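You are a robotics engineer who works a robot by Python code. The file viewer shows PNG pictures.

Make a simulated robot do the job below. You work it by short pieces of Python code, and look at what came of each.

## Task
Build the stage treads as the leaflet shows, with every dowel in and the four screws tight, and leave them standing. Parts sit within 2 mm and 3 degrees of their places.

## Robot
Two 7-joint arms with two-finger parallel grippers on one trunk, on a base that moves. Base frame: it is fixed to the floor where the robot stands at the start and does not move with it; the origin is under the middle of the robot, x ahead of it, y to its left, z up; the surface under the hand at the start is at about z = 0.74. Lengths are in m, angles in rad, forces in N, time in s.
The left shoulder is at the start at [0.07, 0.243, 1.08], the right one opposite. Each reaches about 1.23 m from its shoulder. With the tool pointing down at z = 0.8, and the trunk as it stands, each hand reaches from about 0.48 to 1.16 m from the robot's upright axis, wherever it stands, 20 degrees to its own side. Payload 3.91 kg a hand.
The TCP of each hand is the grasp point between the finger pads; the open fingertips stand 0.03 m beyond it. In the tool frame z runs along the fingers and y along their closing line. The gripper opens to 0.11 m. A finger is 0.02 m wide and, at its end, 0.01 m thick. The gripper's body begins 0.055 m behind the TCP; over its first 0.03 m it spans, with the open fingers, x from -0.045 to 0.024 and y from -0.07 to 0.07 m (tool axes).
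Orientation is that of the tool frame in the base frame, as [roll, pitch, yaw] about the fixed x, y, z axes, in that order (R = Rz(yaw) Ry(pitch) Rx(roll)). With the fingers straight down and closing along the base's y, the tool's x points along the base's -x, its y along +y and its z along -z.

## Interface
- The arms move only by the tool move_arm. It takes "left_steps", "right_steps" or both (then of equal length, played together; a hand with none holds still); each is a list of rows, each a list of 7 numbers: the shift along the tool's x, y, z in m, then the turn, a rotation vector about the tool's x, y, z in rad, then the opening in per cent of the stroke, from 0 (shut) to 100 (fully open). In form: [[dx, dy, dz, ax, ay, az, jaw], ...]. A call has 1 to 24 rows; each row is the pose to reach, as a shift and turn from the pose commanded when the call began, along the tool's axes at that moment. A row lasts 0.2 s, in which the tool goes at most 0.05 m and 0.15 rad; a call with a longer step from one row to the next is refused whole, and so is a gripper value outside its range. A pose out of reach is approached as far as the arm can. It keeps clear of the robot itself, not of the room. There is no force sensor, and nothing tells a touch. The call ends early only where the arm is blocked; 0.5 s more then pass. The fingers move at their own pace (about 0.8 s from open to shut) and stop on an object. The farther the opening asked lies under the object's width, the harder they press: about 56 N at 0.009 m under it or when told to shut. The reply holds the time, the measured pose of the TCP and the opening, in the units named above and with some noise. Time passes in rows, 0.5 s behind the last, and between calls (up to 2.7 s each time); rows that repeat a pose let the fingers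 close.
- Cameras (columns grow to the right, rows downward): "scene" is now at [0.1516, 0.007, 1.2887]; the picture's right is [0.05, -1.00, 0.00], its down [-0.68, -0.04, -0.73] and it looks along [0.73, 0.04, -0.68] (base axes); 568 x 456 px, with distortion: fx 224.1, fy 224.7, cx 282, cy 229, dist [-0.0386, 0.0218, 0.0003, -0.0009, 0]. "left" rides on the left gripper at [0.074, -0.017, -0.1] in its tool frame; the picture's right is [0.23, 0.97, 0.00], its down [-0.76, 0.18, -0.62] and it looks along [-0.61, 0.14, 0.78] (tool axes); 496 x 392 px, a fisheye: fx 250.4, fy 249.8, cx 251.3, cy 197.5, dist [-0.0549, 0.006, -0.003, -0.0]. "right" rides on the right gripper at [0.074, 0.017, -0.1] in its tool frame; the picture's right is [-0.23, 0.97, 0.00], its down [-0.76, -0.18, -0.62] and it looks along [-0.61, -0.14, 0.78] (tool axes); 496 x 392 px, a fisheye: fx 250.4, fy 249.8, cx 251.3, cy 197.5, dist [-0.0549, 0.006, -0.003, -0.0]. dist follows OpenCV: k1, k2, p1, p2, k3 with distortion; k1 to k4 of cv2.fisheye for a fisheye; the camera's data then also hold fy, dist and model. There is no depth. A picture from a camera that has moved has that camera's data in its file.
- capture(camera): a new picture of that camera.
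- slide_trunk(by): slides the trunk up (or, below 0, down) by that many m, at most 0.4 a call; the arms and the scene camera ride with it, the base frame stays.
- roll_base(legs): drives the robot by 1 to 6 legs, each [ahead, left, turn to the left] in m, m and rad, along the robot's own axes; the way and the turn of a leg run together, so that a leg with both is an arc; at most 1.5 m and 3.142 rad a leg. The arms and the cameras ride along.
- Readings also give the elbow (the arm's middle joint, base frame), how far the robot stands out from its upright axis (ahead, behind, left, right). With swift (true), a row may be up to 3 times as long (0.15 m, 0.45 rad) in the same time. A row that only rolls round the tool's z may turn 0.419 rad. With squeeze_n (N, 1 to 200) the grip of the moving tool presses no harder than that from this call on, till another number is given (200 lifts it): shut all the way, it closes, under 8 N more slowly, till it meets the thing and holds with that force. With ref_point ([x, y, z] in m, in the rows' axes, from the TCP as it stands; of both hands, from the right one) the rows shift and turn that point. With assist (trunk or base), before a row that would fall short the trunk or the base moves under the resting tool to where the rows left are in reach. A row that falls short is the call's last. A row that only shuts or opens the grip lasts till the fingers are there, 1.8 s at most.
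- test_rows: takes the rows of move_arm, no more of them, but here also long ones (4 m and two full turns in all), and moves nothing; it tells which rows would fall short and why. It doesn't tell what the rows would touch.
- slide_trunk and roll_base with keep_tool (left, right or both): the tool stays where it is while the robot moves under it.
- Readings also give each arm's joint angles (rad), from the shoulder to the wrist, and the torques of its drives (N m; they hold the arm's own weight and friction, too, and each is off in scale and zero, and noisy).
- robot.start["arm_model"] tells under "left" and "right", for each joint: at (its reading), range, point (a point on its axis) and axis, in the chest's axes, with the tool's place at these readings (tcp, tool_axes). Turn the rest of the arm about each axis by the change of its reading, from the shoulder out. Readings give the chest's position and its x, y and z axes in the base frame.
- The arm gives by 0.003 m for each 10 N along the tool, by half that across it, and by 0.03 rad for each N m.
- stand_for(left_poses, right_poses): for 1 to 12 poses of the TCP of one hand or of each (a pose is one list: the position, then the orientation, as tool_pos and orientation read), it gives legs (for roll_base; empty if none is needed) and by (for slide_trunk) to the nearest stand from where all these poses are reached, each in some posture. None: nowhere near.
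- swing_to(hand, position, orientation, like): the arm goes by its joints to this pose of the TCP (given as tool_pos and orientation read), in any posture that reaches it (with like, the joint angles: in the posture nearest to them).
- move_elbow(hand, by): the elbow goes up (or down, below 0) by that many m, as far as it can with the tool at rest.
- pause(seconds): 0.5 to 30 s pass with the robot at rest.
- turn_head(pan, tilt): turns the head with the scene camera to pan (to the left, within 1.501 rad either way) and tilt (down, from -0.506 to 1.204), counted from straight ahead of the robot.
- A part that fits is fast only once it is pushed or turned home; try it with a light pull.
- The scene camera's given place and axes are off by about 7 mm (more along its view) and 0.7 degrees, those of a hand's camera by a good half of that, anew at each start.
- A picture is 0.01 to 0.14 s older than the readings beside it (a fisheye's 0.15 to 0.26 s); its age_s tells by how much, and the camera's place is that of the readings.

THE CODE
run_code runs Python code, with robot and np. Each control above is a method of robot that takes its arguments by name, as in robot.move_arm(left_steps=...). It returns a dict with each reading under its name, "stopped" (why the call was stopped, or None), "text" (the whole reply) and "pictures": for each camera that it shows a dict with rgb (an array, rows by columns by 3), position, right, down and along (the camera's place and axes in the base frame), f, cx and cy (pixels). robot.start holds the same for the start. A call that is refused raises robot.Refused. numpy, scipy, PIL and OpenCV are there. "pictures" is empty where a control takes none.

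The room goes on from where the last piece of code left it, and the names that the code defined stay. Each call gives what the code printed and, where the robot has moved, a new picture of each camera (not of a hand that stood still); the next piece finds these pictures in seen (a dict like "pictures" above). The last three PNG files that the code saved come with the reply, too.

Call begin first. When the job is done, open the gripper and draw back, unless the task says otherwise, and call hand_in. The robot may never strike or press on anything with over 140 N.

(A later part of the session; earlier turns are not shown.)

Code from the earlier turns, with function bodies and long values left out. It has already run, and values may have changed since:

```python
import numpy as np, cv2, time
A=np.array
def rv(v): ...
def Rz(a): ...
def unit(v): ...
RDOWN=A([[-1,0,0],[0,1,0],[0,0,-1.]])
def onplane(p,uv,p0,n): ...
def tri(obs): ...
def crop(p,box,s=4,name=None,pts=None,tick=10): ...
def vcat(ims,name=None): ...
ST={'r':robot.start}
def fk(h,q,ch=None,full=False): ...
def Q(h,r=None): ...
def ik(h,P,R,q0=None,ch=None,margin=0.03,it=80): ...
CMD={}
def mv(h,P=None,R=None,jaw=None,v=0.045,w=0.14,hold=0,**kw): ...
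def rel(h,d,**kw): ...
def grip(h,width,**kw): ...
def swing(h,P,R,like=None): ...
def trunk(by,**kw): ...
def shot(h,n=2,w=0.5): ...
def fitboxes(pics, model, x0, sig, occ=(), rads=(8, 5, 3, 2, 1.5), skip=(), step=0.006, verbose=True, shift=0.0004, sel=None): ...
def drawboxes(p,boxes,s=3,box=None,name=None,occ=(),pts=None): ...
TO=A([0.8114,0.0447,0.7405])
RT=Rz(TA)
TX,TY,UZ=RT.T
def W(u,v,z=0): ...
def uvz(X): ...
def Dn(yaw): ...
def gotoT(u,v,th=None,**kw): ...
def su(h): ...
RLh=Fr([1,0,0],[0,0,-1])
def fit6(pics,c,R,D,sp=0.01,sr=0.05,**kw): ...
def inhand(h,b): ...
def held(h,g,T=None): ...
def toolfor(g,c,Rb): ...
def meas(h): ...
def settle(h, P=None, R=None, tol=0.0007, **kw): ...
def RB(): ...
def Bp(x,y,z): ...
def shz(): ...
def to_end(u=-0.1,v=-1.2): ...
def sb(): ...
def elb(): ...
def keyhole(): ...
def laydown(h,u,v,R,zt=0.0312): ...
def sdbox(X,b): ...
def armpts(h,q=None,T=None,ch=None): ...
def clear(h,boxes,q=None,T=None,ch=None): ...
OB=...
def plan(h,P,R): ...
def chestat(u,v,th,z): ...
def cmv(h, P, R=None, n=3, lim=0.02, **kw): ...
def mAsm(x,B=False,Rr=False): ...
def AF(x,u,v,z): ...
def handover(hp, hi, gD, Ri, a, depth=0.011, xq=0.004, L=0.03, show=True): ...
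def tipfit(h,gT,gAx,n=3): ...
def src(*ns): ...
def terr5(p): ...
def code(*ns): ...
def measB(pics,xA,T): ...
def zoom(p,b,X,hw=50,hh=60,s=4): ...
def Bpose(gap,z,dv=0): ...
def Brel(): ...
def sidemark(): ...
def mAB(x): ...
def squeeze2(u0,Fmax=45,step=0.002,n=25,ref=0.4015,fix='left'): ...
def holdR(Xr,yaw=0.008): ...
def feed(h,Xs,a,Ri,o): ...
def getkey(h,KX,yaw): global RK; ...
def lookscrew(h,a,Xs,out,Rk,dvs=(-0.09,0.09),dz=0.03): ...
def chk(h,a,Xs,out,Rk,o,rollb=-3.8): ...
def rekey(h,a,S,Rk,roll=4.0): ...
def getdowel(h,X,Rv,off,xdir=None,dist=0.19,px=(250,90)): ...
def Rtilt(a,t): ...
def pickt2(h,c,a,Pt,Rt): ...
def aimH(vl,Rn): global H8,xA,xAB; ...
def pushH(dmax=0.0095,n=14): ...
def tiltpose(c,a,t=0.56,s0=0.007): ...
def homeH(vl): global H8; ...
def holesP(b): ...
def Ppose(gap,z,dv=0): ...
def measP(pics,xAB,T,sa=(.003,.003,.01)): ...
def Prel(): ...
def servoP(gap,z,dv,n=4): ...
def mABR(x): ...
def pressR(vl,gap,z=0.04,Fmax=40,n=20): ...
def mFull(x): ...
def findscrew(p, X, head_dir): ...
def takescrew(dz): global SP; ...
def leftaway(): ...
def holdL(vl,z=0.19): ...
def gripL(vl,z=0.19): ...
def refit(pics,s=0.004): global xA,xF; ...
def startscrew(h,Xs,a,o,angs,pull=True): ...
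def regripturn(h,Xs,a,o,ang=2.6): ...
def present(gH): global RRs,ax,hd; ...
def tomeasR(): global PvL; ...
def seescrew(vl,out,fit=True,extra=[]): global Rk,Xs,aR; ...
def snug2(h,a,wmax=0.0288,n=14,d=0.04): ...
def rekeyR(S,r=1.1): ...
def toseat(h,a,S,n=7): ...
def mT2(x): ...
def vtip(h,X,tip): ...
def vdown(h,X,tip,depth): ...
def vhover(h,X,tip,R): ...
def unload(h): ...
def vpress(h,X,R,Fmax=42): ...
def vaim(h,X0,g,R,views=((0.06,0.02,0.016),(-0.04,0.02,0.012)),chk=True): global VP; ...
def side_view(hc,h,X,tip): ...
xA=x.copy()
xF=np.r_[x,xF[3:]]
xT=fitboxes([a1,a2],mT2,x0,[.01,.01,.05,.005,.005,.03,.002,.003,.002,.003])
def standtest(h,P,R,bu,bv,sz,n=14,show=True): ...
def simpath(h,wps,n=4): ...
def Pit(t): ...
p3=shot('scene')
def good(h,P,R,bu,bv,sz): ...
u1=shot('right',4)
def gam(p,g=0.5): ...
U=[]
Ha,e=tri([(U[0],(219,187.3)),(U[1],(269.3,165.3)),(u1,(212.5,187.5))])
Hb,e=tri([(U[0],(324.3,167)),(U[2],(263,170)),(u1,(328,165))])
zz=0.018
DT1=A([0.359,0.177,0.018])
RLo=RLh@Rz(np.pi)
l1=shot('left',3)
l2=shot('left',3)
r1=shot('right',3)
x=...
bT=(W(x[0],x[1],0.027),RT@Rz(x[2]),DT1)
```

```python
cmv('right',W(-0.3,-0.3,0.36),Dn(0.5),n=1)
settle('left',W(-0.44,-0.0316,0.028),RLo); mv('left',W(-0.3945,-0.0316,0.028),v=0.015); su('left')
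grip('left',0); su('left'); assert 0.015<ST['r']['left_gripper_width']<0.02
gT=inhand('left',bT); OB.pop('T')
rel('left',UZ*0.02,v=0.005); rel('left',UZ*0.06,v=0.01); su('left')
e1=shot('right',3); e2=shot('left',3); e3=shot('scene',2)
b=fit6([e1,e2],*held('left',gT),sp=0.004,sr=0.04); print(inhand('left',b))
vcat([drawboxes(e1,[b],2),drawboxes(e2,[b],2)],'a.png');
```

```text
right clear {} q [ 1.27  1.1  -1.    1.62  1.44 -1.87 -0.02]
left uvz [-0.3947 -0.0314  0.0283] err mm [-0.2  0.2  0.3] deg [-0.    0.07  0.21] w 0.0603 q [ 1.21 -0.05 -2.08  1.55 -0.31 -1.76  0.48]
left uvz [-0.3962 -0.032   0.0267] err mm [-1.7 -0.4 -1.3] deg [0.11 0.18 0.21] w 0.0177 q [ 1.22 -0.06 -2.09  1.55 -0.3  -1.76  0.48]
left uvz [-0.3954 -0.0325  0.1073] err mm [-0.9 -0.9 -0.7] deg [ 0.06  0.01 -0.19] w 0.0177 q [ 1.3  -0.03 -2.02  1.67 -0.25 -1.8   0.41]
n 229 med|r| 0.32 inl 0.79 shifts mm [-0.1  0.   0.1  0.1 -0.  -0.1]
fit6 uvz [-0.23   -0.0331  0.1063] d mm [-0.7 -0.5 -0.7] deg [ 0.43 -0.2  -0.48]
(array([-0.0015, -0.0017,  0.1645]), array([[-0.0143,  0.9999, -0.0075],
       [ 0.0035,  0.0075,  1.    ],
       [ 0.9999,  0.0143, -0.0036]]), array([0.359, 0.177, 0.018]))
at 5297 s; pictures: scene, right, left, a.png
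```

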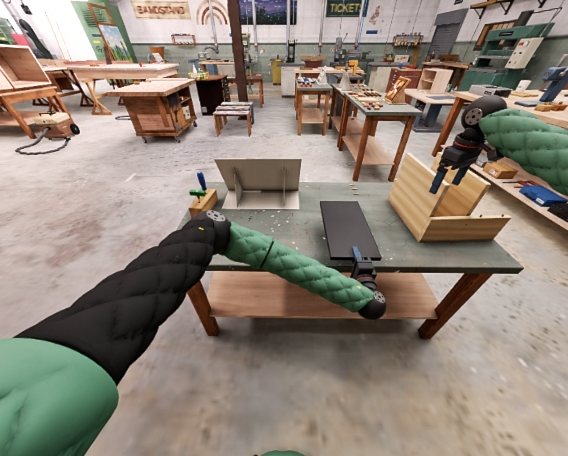

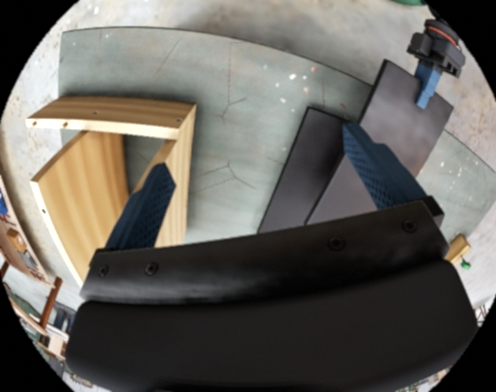

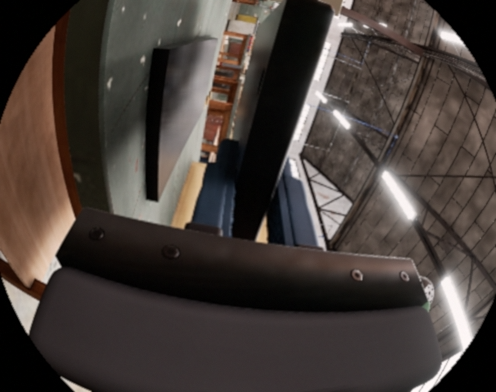

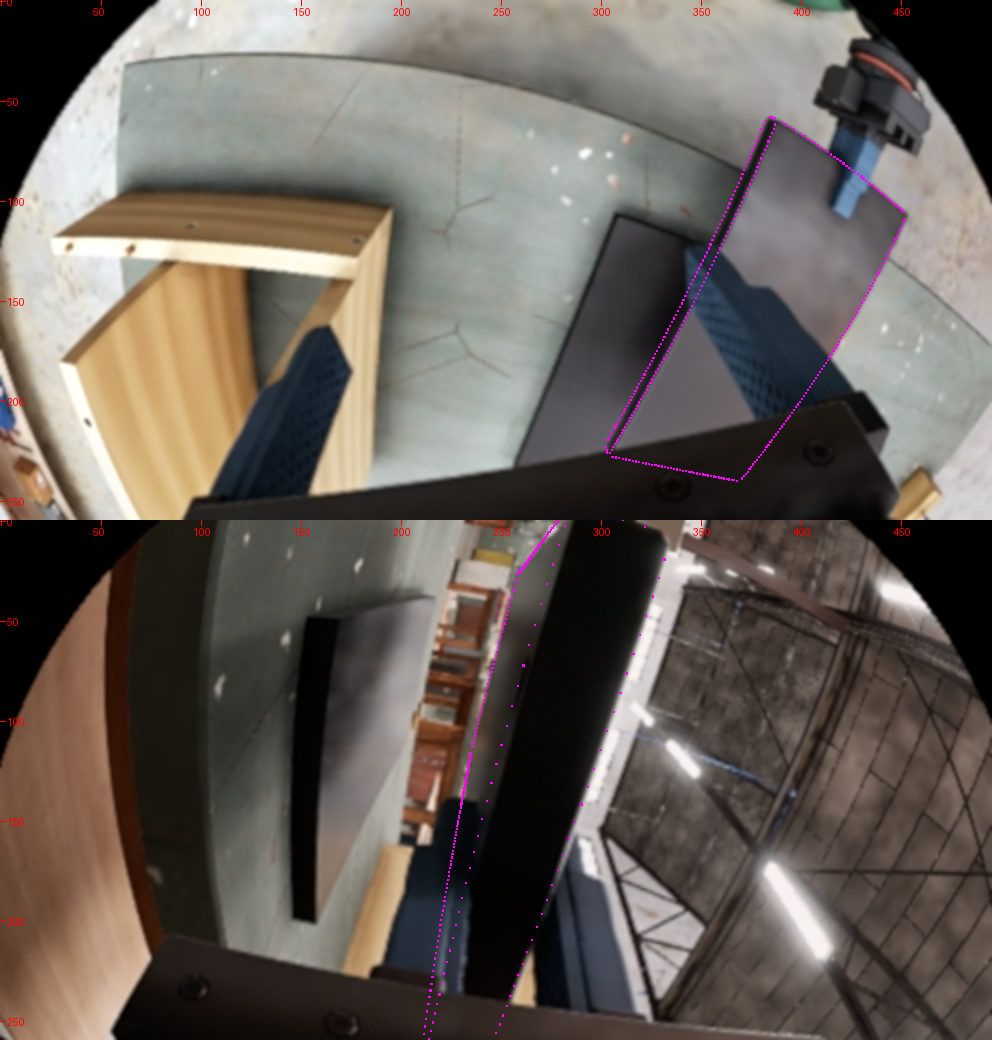

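```python
gT=(A([-0.0008,-0.001,0.1645]),inhand('left',b)[1],DT1)
cmv('left',W(-0.45,0.02,0.25),RLo,v=0.02)
th=-0.8; Rb=RT@Rz(th); cH=W(-0.40,0.2,0.3); P,R=toolfor(gT,cH,Rb)
simpath('left',[(P,R)])
cmv('left',P,R,v=0.025,w=0.08); su('left')
aR=Rb[:,1]; Ro=np.c_[np.cross(aR,UZ),-UZ,aR]; Ri=Ro@Rz(np.pi); Pgr=cH-aR*(0.0885-0.015)
print(np.linalg.det(Ro),(RT.T@Ro).round(2))
Ru=Rtilt(aR,0)
for nm,R in (('out',Ro),('in',Ri)):
    print(nm); simpath('right',[(W(-0.5,-0.1,0.33),Rz(0.8)@Pit(0.8)),(Pgr-aR*0.1,Rz(0.8)@Pit(1.5)),(Pgr-aR*0.1,R),(Pgr,R)])
```

```text
left clear {} q [ 1.45  0.08 -1.92  2.   -0.17 -1.95  0.29]
[ 1.79  0.98 -2.3   2.46 -0.81 -0.81  0.63] e 0.0000 ('body', ('table', 0.297)) elb [-0.72  0.89  0.53]
left clear {} q [ 1.79  1.01 -2.22  2.5  -0.71 -0.78  0.53]
left uvz [-0.517   0.3172  0.2997] err mm [-1.3  0.3 -1.9] deg [ 0.61 -0.24 -0.38] w 0.0177 q [ 1.79  1.01 -2.22  2.5  -0.71 -0.78  0.53]
1.0000000000000002 [[ 0.7   0.    0.72]
 [-0.72  0.    0.7 ]
 [ 0.   -1.    0.  ]]
out
[ 1.03  1.48 -0.98  2.36  1.5  -0.85  0.11] e 0.0000 ('upper', ('bench', 0.156)) elb [-0.94 -0.56  0.42]
[ 0.35  1.04 -0.58  2.48  0.4  -0.46  0.68] e 0.0093 ('upper', ('bench', 0.106)) elb [-0.89 -0.48  0.18]
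[ 0.15  0.83 -0.35  2.48  0.58 -0.51 -1.22] e 0.0088 ('upper', ('bench', 0.074)) elb [-0.93 -0.41  0.08]
[ 0.34  0.63 -0.49  2.36  0.51 -0.64 -1.25] e 0.0000 ('upper', ('bench', 0.102)) elb [-0.84 -0.33  0.04]
in
[ 1.03  1.48 -0.98  2.36  1.5  -0.85  0.11] e 0.0000 ('upper', ('bench', 0.156)) elb [-0.94 -0.56  0.42]
[ 0.35  1.04 -0.58  2.48  0.4  -0.46  0.68] e 0.0093 ('upper', ('bench', 0.106)) elb [-0.89 -0.48  0.18]
[ 0.03  0.17  0.02  2.48  0.96 -1.04  1.19] e 0.0087 ('upper', ('bench', 0.077)) elb [-0.97 -0.11 -0.08]
[ 0.15  0.07 -0.11  2.36  0.78 -1.03  1.2 ] e 0.0000 ('upper', ('bench', 0.111)) elb [-0.91 -0.05 -0.08]
at 5306 s; pictures: scene, left
```

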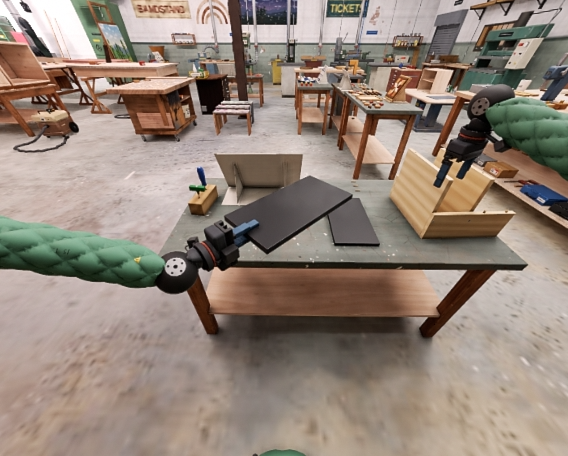

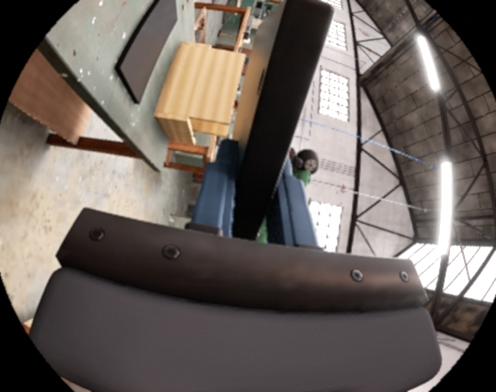

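```python
print(uvz(onplane(p3,(60,250),W(0,0,-TO[2]),UZ)).round(2),uvz(onplane(p3,(248,180),W(0,0,-TO[2]),UZ)).round(2),[uvz(onplane(p3,(230,147),W(0,0,z),UZ)).round(2) for z in (0,0.15)])
trunk(1.42-shz()); mv('right',Bp(0.62,-0.33,0.52),RB()@RDOWN); elb()
gotoT(-0.8,0.216,0); to_end(-0.1,-1.45); sb(); su('left'); elb()
```

```text
[[ 1.8  -1.14 -0.74]] [[ 0.19 -3.24 -0.74]] [array([[ 0.25, -2.58,  0.  ]]), array([[ 0.07, -2.01,  0.15]])]
elbows [-0.73  0.91  0.73] [-0.78 -0.5   0.61] [0.677, 0.27, 0.772, 0.817]
base uv [-0.102 -1.449] th 1.567 shz 1.401
left uvz [-0.1835 -0.8579  0.5218] err mm [0. 0. 0.] deg [0. 0. 0.] w 0.0177 q [ 1.85  1.   -2.26  2.5  -0.71 -0.79  0.57]
elbows [-0.78 -1.06  0.72] [ 0.63 -1.14  0.62] [0.679, 0.27, 0.773, 0.817]
at 5338 s; pictures: scene, right, left
```

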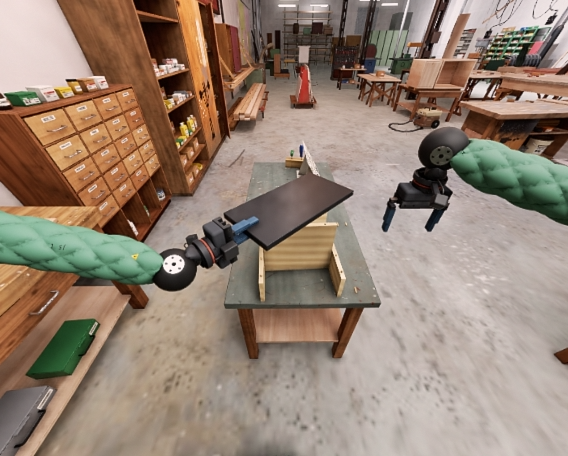

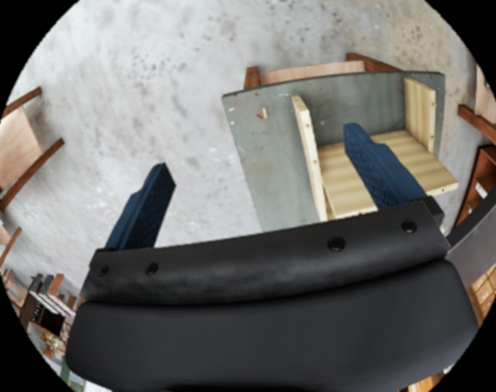

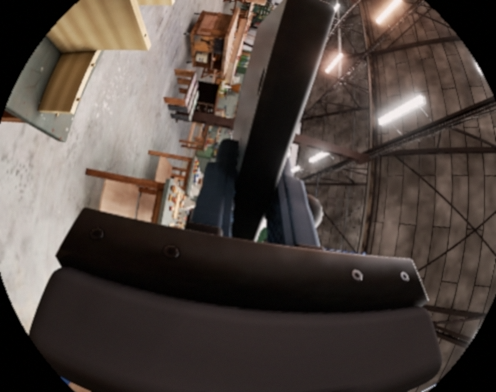

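```python
Rb=RT@Rz(0.6); cH=W(-0.08,-0.6,0.46); P,R=toolfor(gT,cH,Rb); cmv('left',P,R,v=0.025,w=0.08); su('left')
aR=Rb[:,1]; Ro=np.c_[np.cross(aR,UZ),-UZ,aR]; Ri=Ro@Rz(np.pi); Pgr=cH-aR*(0.0885-0.015)
Rfin=lambda R: Rz(xA[2]-0.6)@R
for nm,R in (('out',Ro),('in',Ri)):
    print(nm); simpath('right',[(Pgr-aR*0.15+UZ*0.03,Rz(np.pi/2+0.6)@Pit(0.8)),(Pgr-aR*0.1,Rz(np.pi/2+0.6)@Pit(1.5)),(Pgr-aR*0.1,R),(Pgr,R),(AF(xA,0,-0.22,0.4),Rfin(R)),(AF(xA,0,-0.173,0.145),Rfin(R))])
```

```text
left clear {} q [ 1.66  1.01 -2.01  2.1  -1.27 -0.37  1.15]
left uvz [-0.2167 -0.6957  0.4615] err mm [-1.8 -1.5 -0.1] deg [ 0.11  0.19 -0.15] w 0.0177 q [ 1.66  1.01 -2.01  2.1  -1.27 -0.37  1.15]
out
[ 1.32  1.01 -1.29  2.33  0.98 -1.11  0.79] e 0.0000 ('body', ('A', 0.332)) elb [ 0.59 -1.07  0.55]
[ 0.85  0.96 -1.1   2.29 -0.06 -0.63  1.22] e 0.0000 ('body', ('A', 0.253)) elb [ 0.57 -1.11  0.42]
[ 1.2   1.02 -1.53  2.28 -0.43 -0.67  0.13] e 0.0000 ('body', ('A', 0.245)) elb [ 0.59 -1.08  0.51]
[ 1.25  0.85 -1.54  2.09 -0.37 -0.65  0.11] e 0.0000 ('body', ('A', 0.172)) elb [ 0.53 -1.01  0.5 ]
[ 1.07  0.77 -1.56  2.3  -0.5  -1.46  0.01] e 0.0000 ('body', ('L', 0.246)) elb [ 0.5  -1.02  0.43]
[ 0.86  0.66 -1.69  1.86 -0.82 -1.31  0.33] e 0.0000 ('body', ('table', 0.077)) elb [ 0.45 -1.04  0.33]
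in
[ 1.32  1.01 -1.29  2.33  0.98 -1.11  0.79] e 0.0000 ('body', ('A', 0.332)) elb [ 0.59 -1.07  0.55]
[ 0.85  0.96 -1.1   2.29 -0.06 -0.63  1.22] e 0.0000 ('body', ('A', 0.253)) elb [ 0.57 -1.11  0.42]
[ 0.42  0.71 -0.59  2.28  0.22 -0.6   2.2 ] e 0.0000 ('body', ('A', 0.235)) elb [ 0.49 -1.18  0.25]
[ 0.57  0.57 -0.68  2.09  0.23 -0.6   2.15] e 0.0000 ('body', ('A', 0.164)) elb [ 0.42 -1.1   0.25]
[ 0.16  0.28 -0.53  2.3  -0.52 -0.94  2.24] e 0.0000 ('body', ('R', 0.247)) elb [ 0.28 -1.26  0.11]
[-0.05  0.12 -0.39  1.86 -1.   -0.4   2.63] e 0.0000 ('body', ('table', 0.077)) elb [ 0.2  -1.37  0.09]
at 5343 s; pictures: scene, left
```

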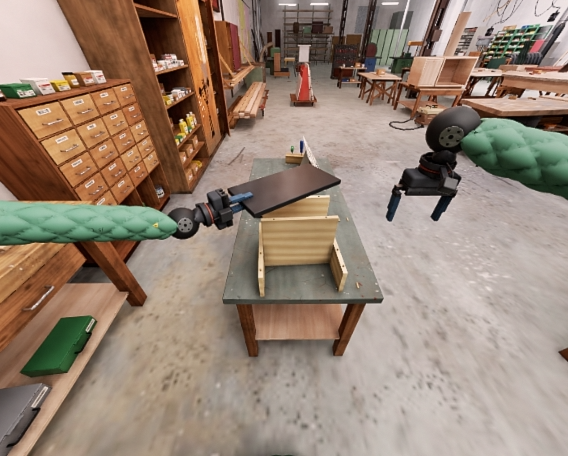

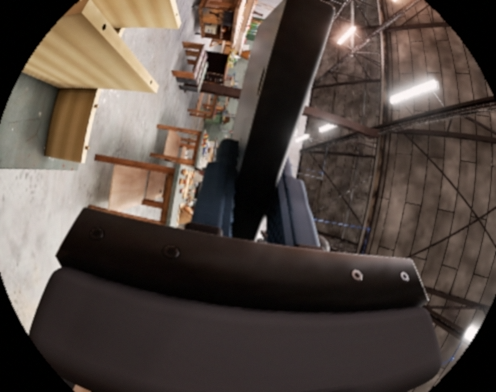

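```python
cmv('right',Pgr-aR*0.17+UZ*0.0,Rz(np.pi/2+0.6)@Pit(0.8),jaw=100); cmv('right',Pgr-aR*0.09-UZ*0.06,Rz(np.pi/2+0.6)@Pit(1.57)); h1=shot('right',5)
b=held('left',gT); c,R,D=b
HL=[c+R@[s*0.1705,y,-0.009] for s in (-1,1) for y in (-0.0885+0.045,0.0885-0.037)]
cmv('right',Pgr-aR*0.1,Ro,jaw=55); h2=shot('right',3); h3=shot('left',3)
bb=fit6([h1,h2,h3],*b,sp=0.003,sr=0.015); c,R,D=bb
HL=[c+R@[s*0.1705,y,-0.009] for s in (-1,1) for y in (-0.0885+0.045,0.0885-0.037)]
vcat([drawboxes(gam(h1),[bb],2,pts=A(HL)+UZ*0),drawboxes(h2,[bb],2)],'a.png'); crop(gam(h1),(60,80,440,240),3).save('b.png')
```

```text
right clear {} q [ 1.23  1.06 -1.27  2.39  0.9  -1.08  0.8 ]
right clear {} q [ 0.64  0.91 -0.99  2.23 -0.3  -0.53  1.28]
right clear {} q [ 1.16  1.02 -1.49  2.3  -0.42 -0.68  0.09]
n 369 med|r| 0.18 inl 0.88 shifts mm [-0.2  0.  -0.3 -0.   0.   0.1  0.2 -0.1  0.2]
fit6 uvz [-0.0801 -0.6017  0.4601] d mm [-0.1 -1.7  0.1] deg [-0.15  0.08  0.84]
at 5354 s; pictures: scene, right, a.png, b.png
```

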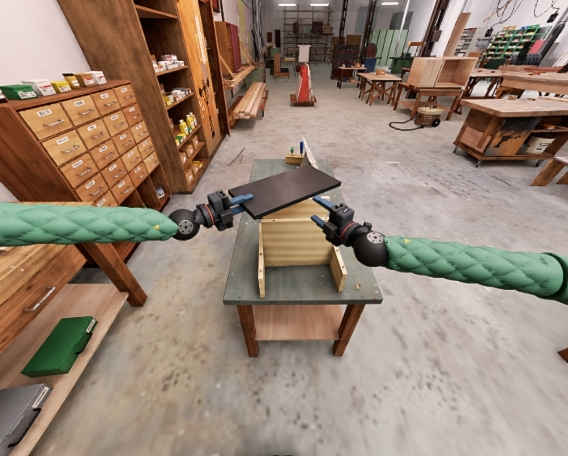

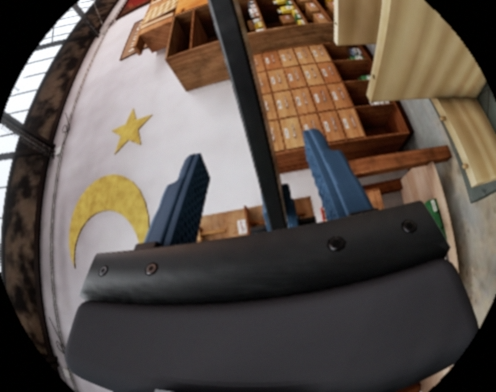

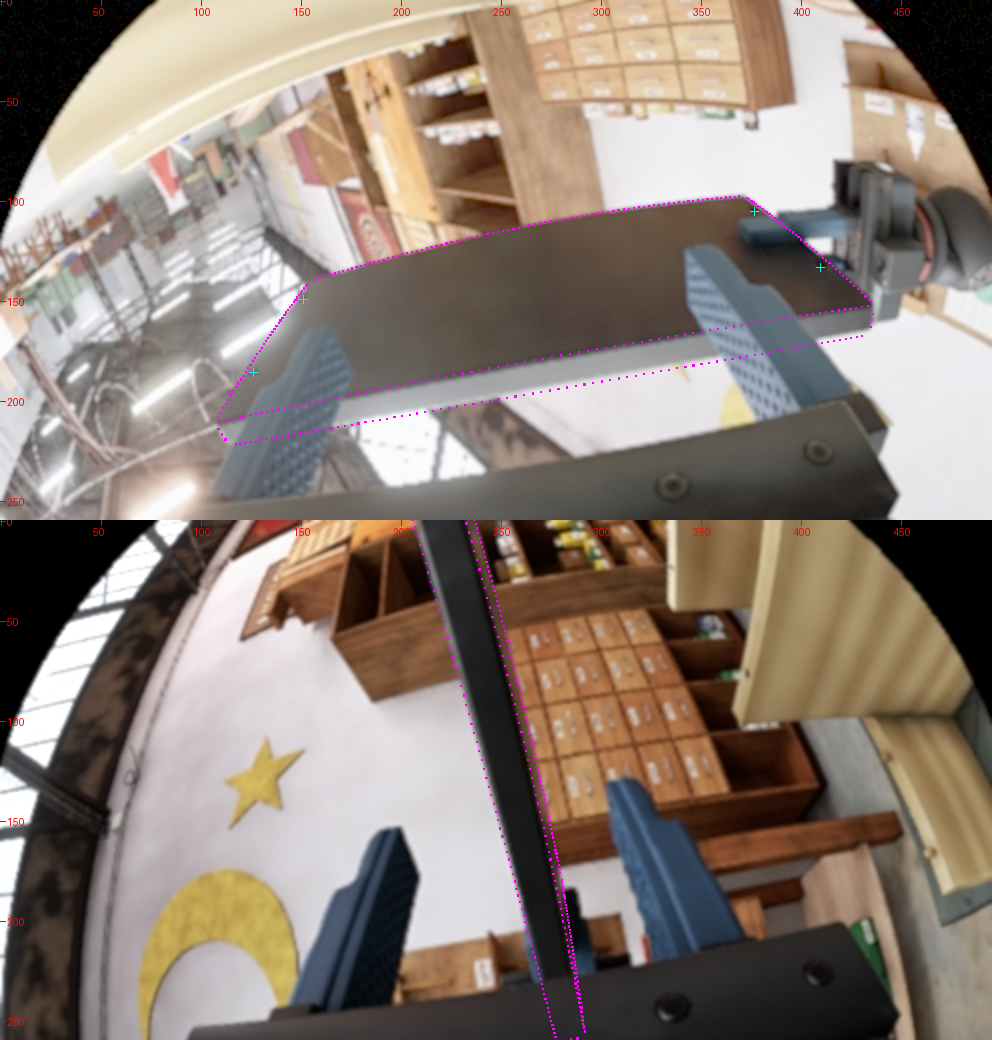

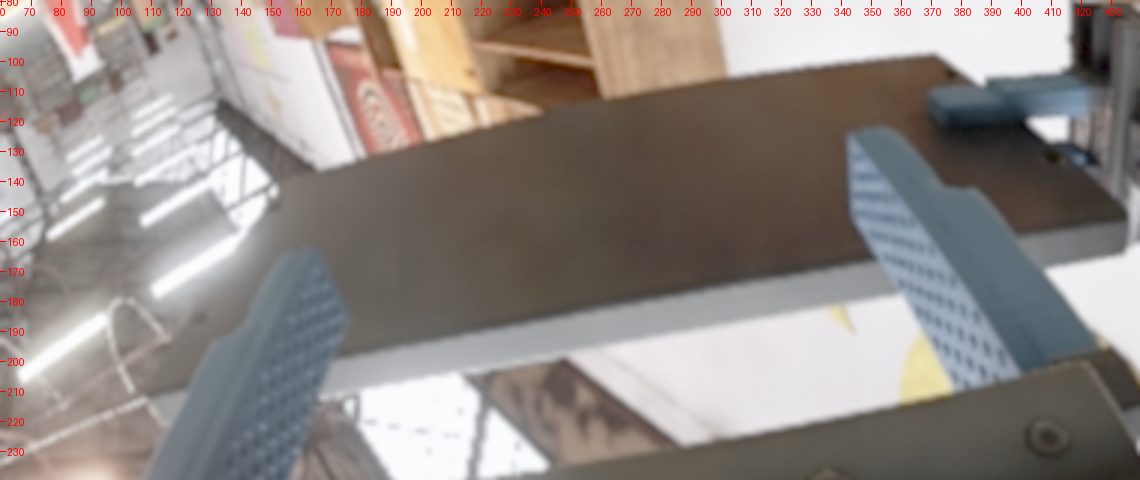

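```python
c,R,D=bb; aR=unit(R[:,1]*A([1,1,0])); Ro=np.c_[np.cross(aR,UZ),-UZ,aR]; Pgr=c-R[:,1]*(0.0885-0.016)+UZ*0.0003
settle('right',Pgr-aR*0.055,Ro); mv('right',Pgr,Ro,v=0.015); su('right')
grip('right',0); su('right'); su('left'); assert 0.015<ST['r']['right_gripper_width']<0.02
gT=inhand('right',bb); print(gT)
grip('left',0.06); rel('left',-CMD['left'][1][:,2]*0.12,v=0.02); su('right')
```

```text
right uvz [-0.0379 -0.6604  0.4607] err mm [0.3 0.6 0.2] deg [0.13 0.3  0.05] w 0.0604 q [ 1.22  0.86 -1.5   2.11 -0.39 -0.63  0.1 ]
right uvz [-0.0369 -0.6616  0.4595] err mm [ 1.4 -0.7 -1. ] deg [-0.09  0.21 -0.01] w 0.0180 q [ 1.23  0.86 -1.5   2.11 -0.38 -0.64  0.1 ]
left uvz [-0.2177 -0.6963  0.461 ] err mm [-2.8 -2.2 -0.6] deg [ 0.22  0.13 -0.15] w 0.0177 q [ 1.66  1.01 -2.01  2.1  -1.28 -0.37  1.15]
(array([0.    , 0.0004, 0.0725]), array([[ 1.    , -0.    ,  0.0027],
       [ 0.0027,  0.0014, -1.    ],
       [-0.    ,  1.    ,  0.0014]]), array([0.359, 0.177, 0.018]))
right uvz [-0.0378 -0.6603  0.4566] err mm [ 0.4  0.7 -3.9] deg [-0.81 -0.36  0.11] w 0.0180 q [ 1.23  0.86 -1.51  2.11 -0.36 -0.63  0.09]
at 5365 s; pictures: scene, right, left
```

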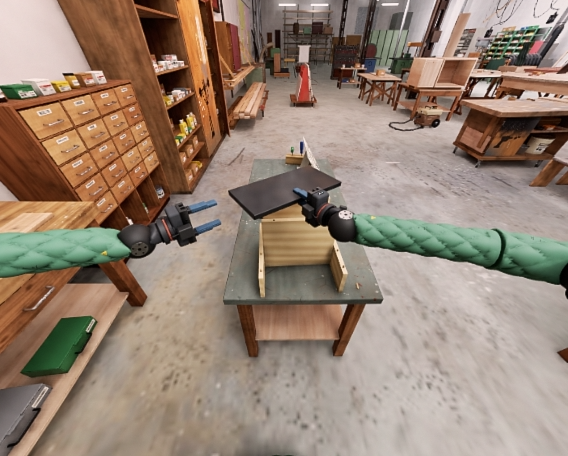

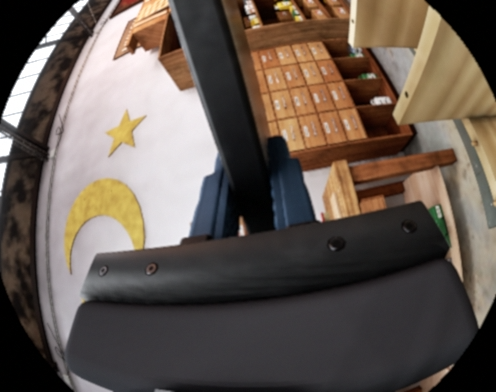

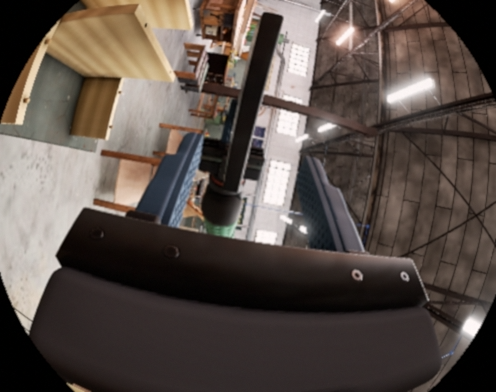

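```python
Rl=CMD['left'][1]; al=unit(Rl[:,2]*A([1,1,0]))
simpath('left',[(W(-0.36,-0.78,0.42),Rtilt(al,0.0)@Rz(np.pi)),(W(-0.36,-0.74,0.35),Rz(0.6)@Pit(0.7)),(W(-0.33,-0.7,0.3),Dn(0.6)),(W(-0.3,-0.68,0.25),Dn(0.8))])
P,R=toolfor(gT,AF(xA,0,-0.16,0.42),RT@Rz(xA[2])); simpath('right',[(P,R),(P-UZ*0.24,R)])
```

```text
[ 1.98  1.2  -2.54  2.19 -1.63 -0.56  2.97] e 0.0196 ('cam', ('L', 0.316)) elb [-0.83 -1.16  0.69]
[ 2.11  1.   -2.54  2.07 -1.4   0.3   2.97] e 0.0051 ('body', ('A', 0.282)) elb [-0.78 -1.09  0.76]
[ 2.04  0.59 -2.54  1.8  -1.18  0.85  2.97] e 0.0253 ('body', ('A', 0.168)) elb [-0.62 -0.95  0.81]
[ 1.94  0.51 -2.54  1.66 -1.01  0.81  2.97] e 0.0583 ('body', ('A', 0.116)) elb [-0.58 -0.91  0.77]
[ 1.05  0.78 -1.53  2.34 -0.49 -1.48 -0.02] e 0.0000 ('body', ('L', 0.267)) elb [ 0.5  -1.02  0.43]
[ 0.83  0.71 -1.69  2.01 -0.84 -1.38  0.26] e 0.0000 ('body', ('table', 0.137)) elb [ 0.47 -1.06  0.33]
at 5365 s; pictures: none, as the robot has not moved
```

```python
mv('left',W(-0.42,-0.78,0.48),jaw=0)
P,R=toolfor(gT,AF(xA,0.03,-0.15,0.42),RT@Rz(xA[2])); cmv('right',P,R,v=0.025,w=0.08)
def simswing(h,P,R,like,extra={}):
    q1,e=ik(h,P,R,A(like)); q0=Q(h); ob=dict(OB); ob.update(extra); worst=9
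    for t in np.linspace(0,1,13):
        q=q0+(q1-q0)*t; Pq,Rq=fk(h,q)[:2]; c=clear(h,ob,q); tipd=min(sdbox(A([Pq+Rq[:,2]*0.03]),b).min() for b in ob.values()); worst=min(worst,tipd,min(v[1] for v in c.values()))
    print('swing to',q1.round(2),'e %.4f'%e,'worst clearance %.3f'%worst); return q1,worst
q1,wst=simswing('left',W(-0.42,-0.75,0.42),Dn(np.pi/2),[0.9,1.0,-0.9,2.0,1.2,-1.8,0.97],{'T':held('right',gT)})
if wst>0.06: swing('left',W(-0.42,-0.75,0.42),Dn(np.pi/2),like=q1)
su('left'); su('right')
```

```text
right clear {} q [ 1.03  0.85 -1.49  2.35 -0.47 -1.41 -0.  ]
swing to [ 0.98  0.96 -0.86  1.99  1.34 -1.88  0.88] e 0.0000 worst clearance 0.192
left uvz [-0.4203 -0.7506  0.4201] err mm [0. 0. 0.] deg [0. 0. 0.] w 0.0000 q [ 1.6   1.09 -1.64  2.02  1.56 -1.52  0.94]
right uvz [ 0.0224 -0.7678  0.4182] err mm [ 0.1  1.5 -2.1] deg [-1.08  0.26  0.15] w 0.0180 q [ 1.04  0.85 -1.49  2.35 -0.47 -1.42 -0.01]
at 5375 s; pictures: scene, right, left
```

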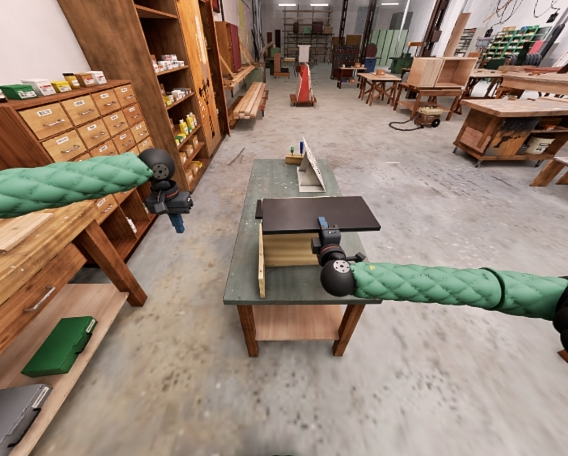

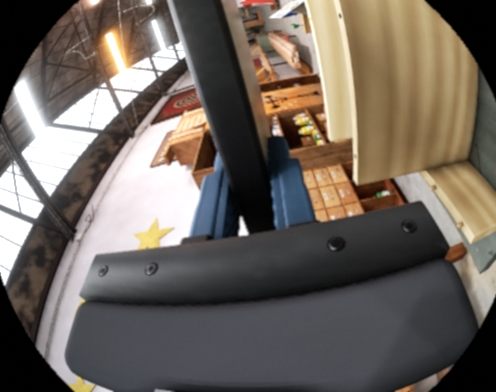

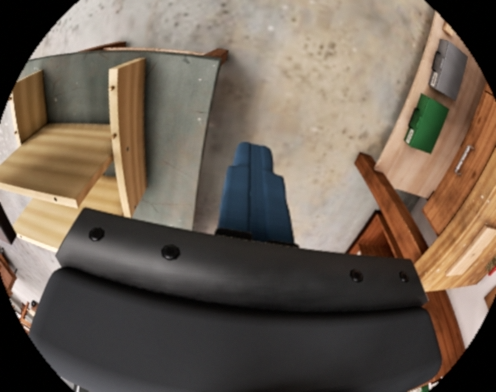

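```python
cmv('left',W(-0.24,-0.68,0.25),Dn(np.pi/2)); k1=shot('left',3)
cmv('left',W(-0.27,-0.66,0.22),Rz(0.7)@Pit(0.35)); k2=shot('left',3); k3=shot('right',3)
refit([k1,k2,k3])
DW=lambda z=0.143:[AF(xA,s*0.1705,y,z) for s in (-1,1) for y in (-0.143,-0.048)]
vcat([drawboxes(p,mFull(xF),2,pts=A(DW())) for p in (k1,k2)],'a.png'); su('left')
```

```text
left clear {'body': ('A', 0.07)} q [ 1.41  0.7  -1.71  1.77  1.39 -1.36  1.11]
left clear {} q [ 1.35  0.83 -1.72  1.81  1.28 -0.96  0.18]
n 754 med|r| 0.28 inl 0.83 shifts mm [ 0.5  0.3  0.  -0.4  0.3 -0.4 -0.1 -0.6 -0.8]
xA [-0.0214 -0.5488  0.0549]
left uvz [-0.271  -0.6597  0.2202] err mm [-1.   0.3  0.2] deg [-0.23 -0.19 -0.1 ] w 0.0000 q [ 1.35  0.83 -1.72  1.81  1.28 -0.96  0.18]
at 5385 s; pictures: scene, left, a.png
```

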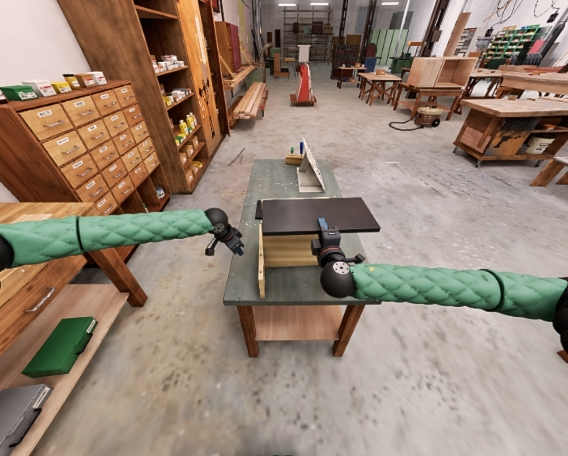

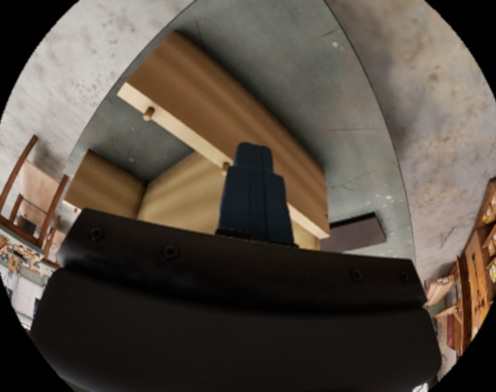

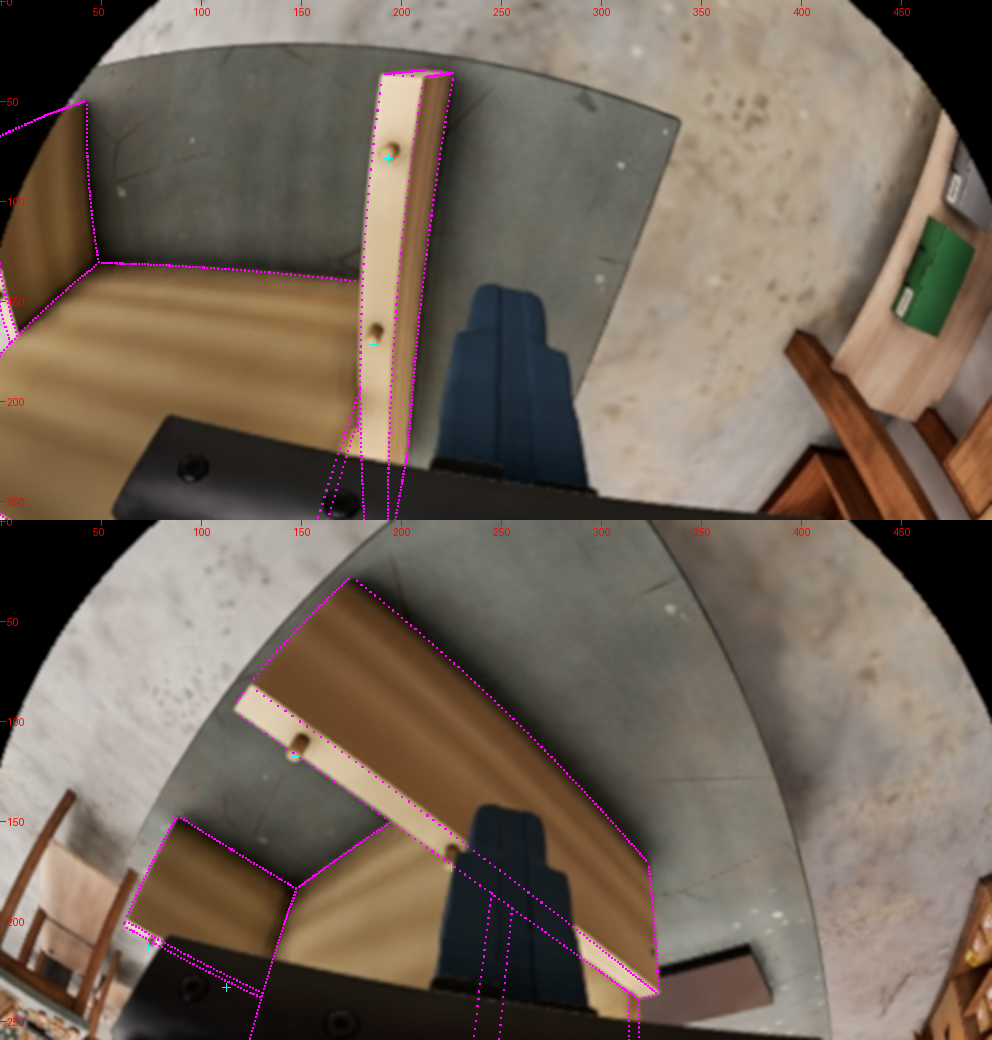

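```python
cmv('left',W(-0.34,-0.68,0.24),Rz(0.5)@Pit(0.5),n=1,jaw=100)
RbT=RT@Rz(xA[2]); P,R=toolfor(gT,AF(xA,0,-0.125,0.30),RbT); cmv('right',P,R,v=0.02)
P,R=toolfor(gT,AF(xA,0,-0.115,0.175),RbT); cmv('right',P,R,v=0.015); settle('right',P,R); su('right')
simpath('left',[(AF(xA,-0.29,-0.13,0.2),Rz(0.5)@Pit(1.0)),(AF(xA,-0.27,-0.13,0.17),Rz(0.4)@Pit(1.57)),(AF(xA,-0.25,-0.10,0.16),Rz(0.1)@Pit(1.57))])
```

```text
left clear {} q [ 1.33  1.   -1.69  1.86  1.46 -0.8  -0.23]
right clear {} q [ 0.92  0.75 -1.57  2.15 -0.66 -1.37  0.11]
right clear {} q [ 0.82  0.69 -1.63  1.94 -0.82 -1.31  0.27]
right uvz [-0.0109 -0.7354  0.1753] err mm [0.2 0.5 0. ] deg [-0.1   0.09 -0.08] w 0.0180 q [ 0.82  0.69 -1.63  1.93 -0.83 -1.32  0.27]
[ 1.05  1.02 -1.55  1.83  1.79 -0.29 -0.69] e 0.0000 ('body', ('L', 0.159)) elb [-0.78 -1.1   0.48]
[ 0.36  0.76 -0.73  1.62  2.56 -0.63 -1.8 ] e 0.0000 ('cam', ('table', 0.072)) elb [-0.69 -1.2   0.26]
[ 0.53  0.68 -0.83  1.39  2.54 -1.   -1.78] e 0.0000 ('cam', ('table', 0.061)) elb [-0.66 -1.13  0.27]
at 5395 s; pictures: scene, right, left
```

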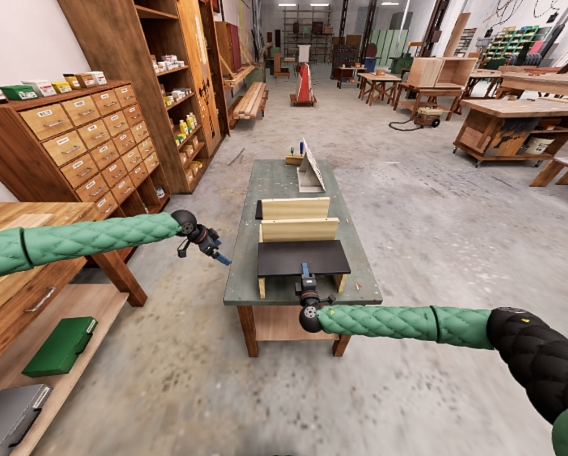

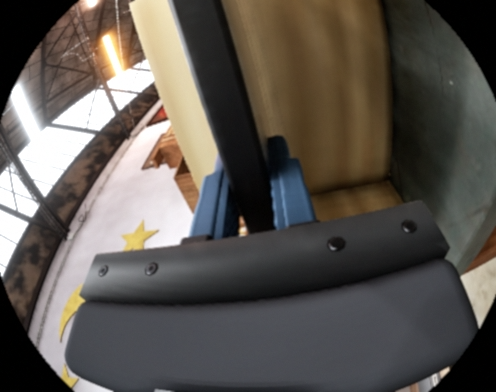

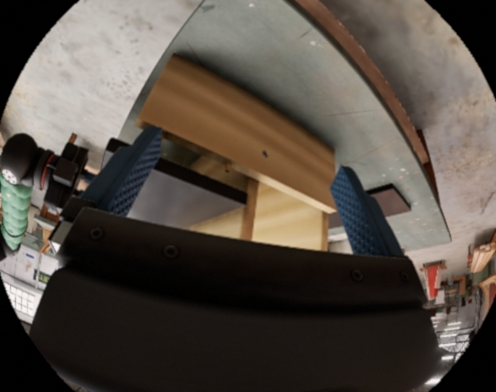

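```python
def relfit(pics,b,D,loc,sp=0.003,sr=0.012,rads=(5,3,2,1.5),extra=lambda xa:[]):
    # assembly (3) and tread (6) together; tread pose relative to the assembly
    c0,R0,_=b
    def m(x): return mFull(np.r_[x[:3],xF[3:]])+extra(x[:3])+[(c0+x[3:6],rv(x[6:9])@R0,D)]
    x=fitboxes(pics,m,np.r_[xA,np.zeros(6)],[.002,.002,.006]+[sp]*3+[sr]*3,rads=rads)
    bs=m(x); c,R,_=bs[-1]; Ra=RT@Rz(x[2]); d=(c-AF(x[:3],*loc))@Ra
    from scipy.spatial.transform import Rotation as Ro_
    a=Ro_.from_matrix(Ra.T@R).as_rotvec()
    print('xA',x[:3],'tread off mm',(d*1000).round(1),'deg',np.degrees(a).round(2)); return x,bs,d,a
OB['T']=held('right',gT)
V=[]
cmv('left',AF(xA,-0.24,-0.13,0.29),Dn(np.pi/2),jaw=0); V.append(shot('left',3))
cmv('left',AF(xA,-0.03,-0.13,0.35),Dn(np.pi/2),n=2); V.append(shot('left',3))
cmv('left',AF(xA,0.10,-0.13,0.35),Dn(np.pi/2),n=2); V.append(shot('left',3))
LT=A([0,-0.0995,0.142])
x,bs,d,a=relfit(V,held('right',gT,meas('right')),DT1,LT)
print('by right arm',((held('right',gT,meas('right'))[0]-AF(xA,*LT))@RbT*1000).round(1))
vcat([drawboxes(p,bs,2) for p in V],'a.png');
```

```text
left clear {} q [ 1.45  0.74 -1.7   1.83  1.42 -1.38  1.11]
left clear {} q [ 1.51  0.41 -1.66  1.7   1.49 -1.47  1.3 ]
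left clear {} q [ 1.5   0.17 -1.64  1.5   1.49 -1.48  1.34]
n 665 med|r| 0.18 inl 0.86 shifts mm [ 0.1  0.2  0.  -0.  -0.1 -0.  -0.2 -0.   0.1]
xA [-0.0216 -0.548   0.0546] tread off mm [  1.3 -14.7  33.3] deg [ 1.38 -0.16 -0.51]
by right arm [  2.9 -15.8  32.4]
at 5405 s; pictures: scene, left, a.png
```

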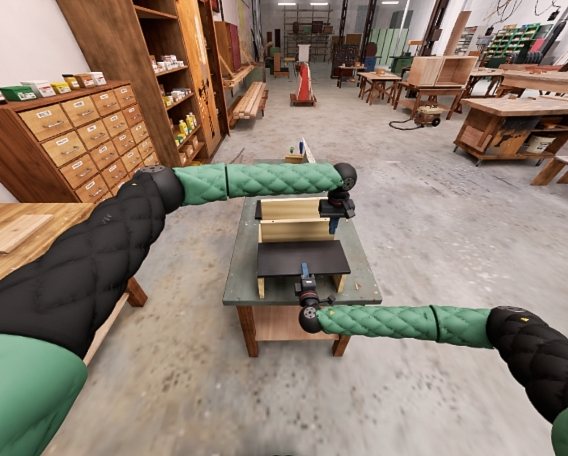

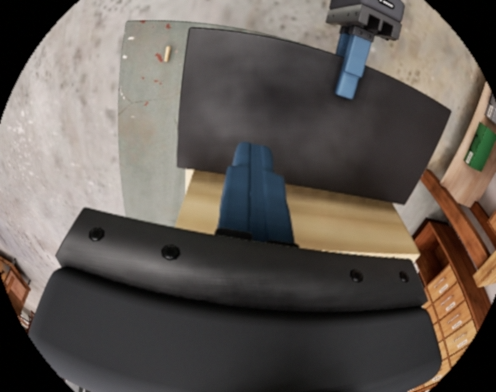

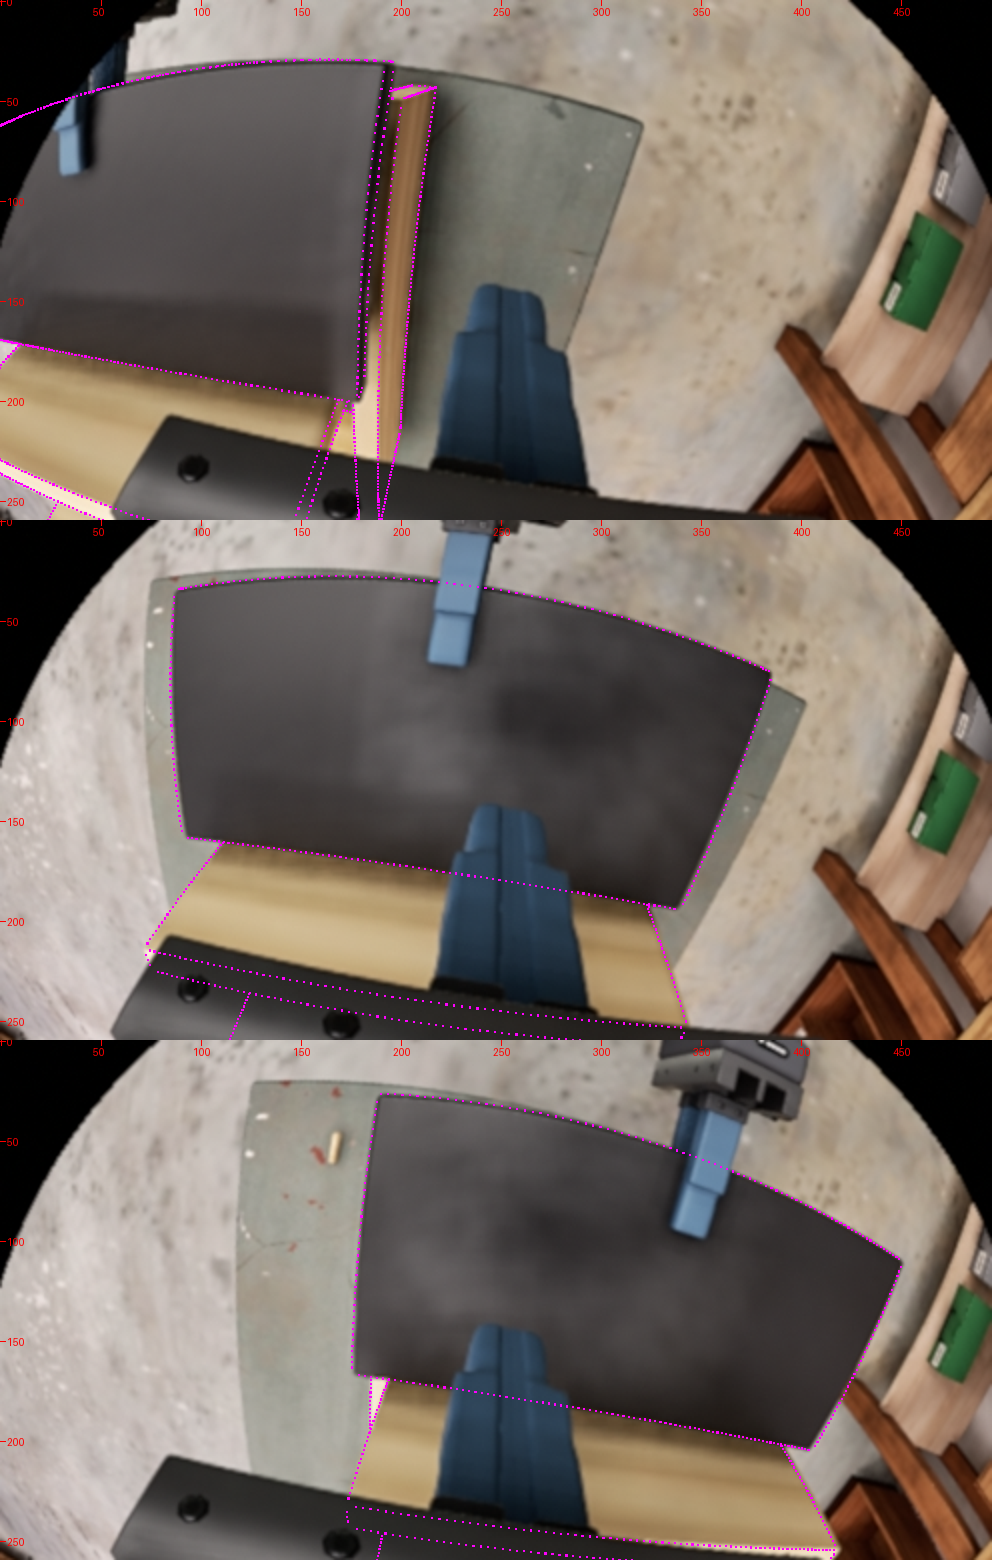

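```python
cmv('left',AF(xA,-0.25,-0.14,0.36),Dn(np.pi/2),n=3); cmv('left',AF(xA,-0.32,-0.13,0.24),Rz(0.5)@Pit(0.5),jaw=100)
cmv('left',AF(xA,-0.29,-0.13,0.2),Rz(0.5)@Pit(1.0)); cmv('left',AF(xA,-0.27,-0.13,0.17),Rz(0.4)@Pit(1.57))
RS_=Rz(xA[2])@Pit(1.57); cmv('left',AF(xA,-0.25,-0.105,0.17),RS_); s1=shot('left',5)
x,bs,d,a=relfit(V+[s1],held('right',gT,meas('right')),DT1,LT)
c,R,D=bs[-1]; HL=lambda c,R:[c+R@[s*0.1705,y,-0.009] for s in (-1,1) for y in (-0.0885+0.045,0.0885-0.037)]
vcat([drawboxes(gam(s1),bs,3,box=(100,60,400,220),pts=A(HL(c,R)[:2]+DW()[:2])),crop(gam(s1),(100,60,400,220),3)],'a.png');
```

```text
left clear {} q [ 1.52  0.78 -1.66  1.89  1.49 -1.46  1.12]
left clear {} q [ 1.31  1.01 -1.68  1.9   1.42 -0.81 -0.19]
left clear {} q [ 1.04  1.03 -1.54  1.85  1.75 -0.29 -0.66]
left clear {'cam': ('table', 0.071)} q [ 0.31  0.73 -0.64  1.63  2.46 -0.66 -1.73]
left clear {'cam': ('table', 0.07)} q [ 0.5   0.66 -0.74  1.42  2.45 -1.06 -1.72]
n 1039 med|r| 0.21 inl 0.77 shifts mm [ 0.2  0.4  0.3 -0.1 -0.3  0.  -0.4 -0.2 -0.   0.3  0.1 -0.9]
xA [-0.0216 -0.5498  0.0548] tread off mm [  1.5 -13.   33.4] deg [ 0.14 -0.66 -0.54]
at 5421 s; pictures: scene, left, a.png
```

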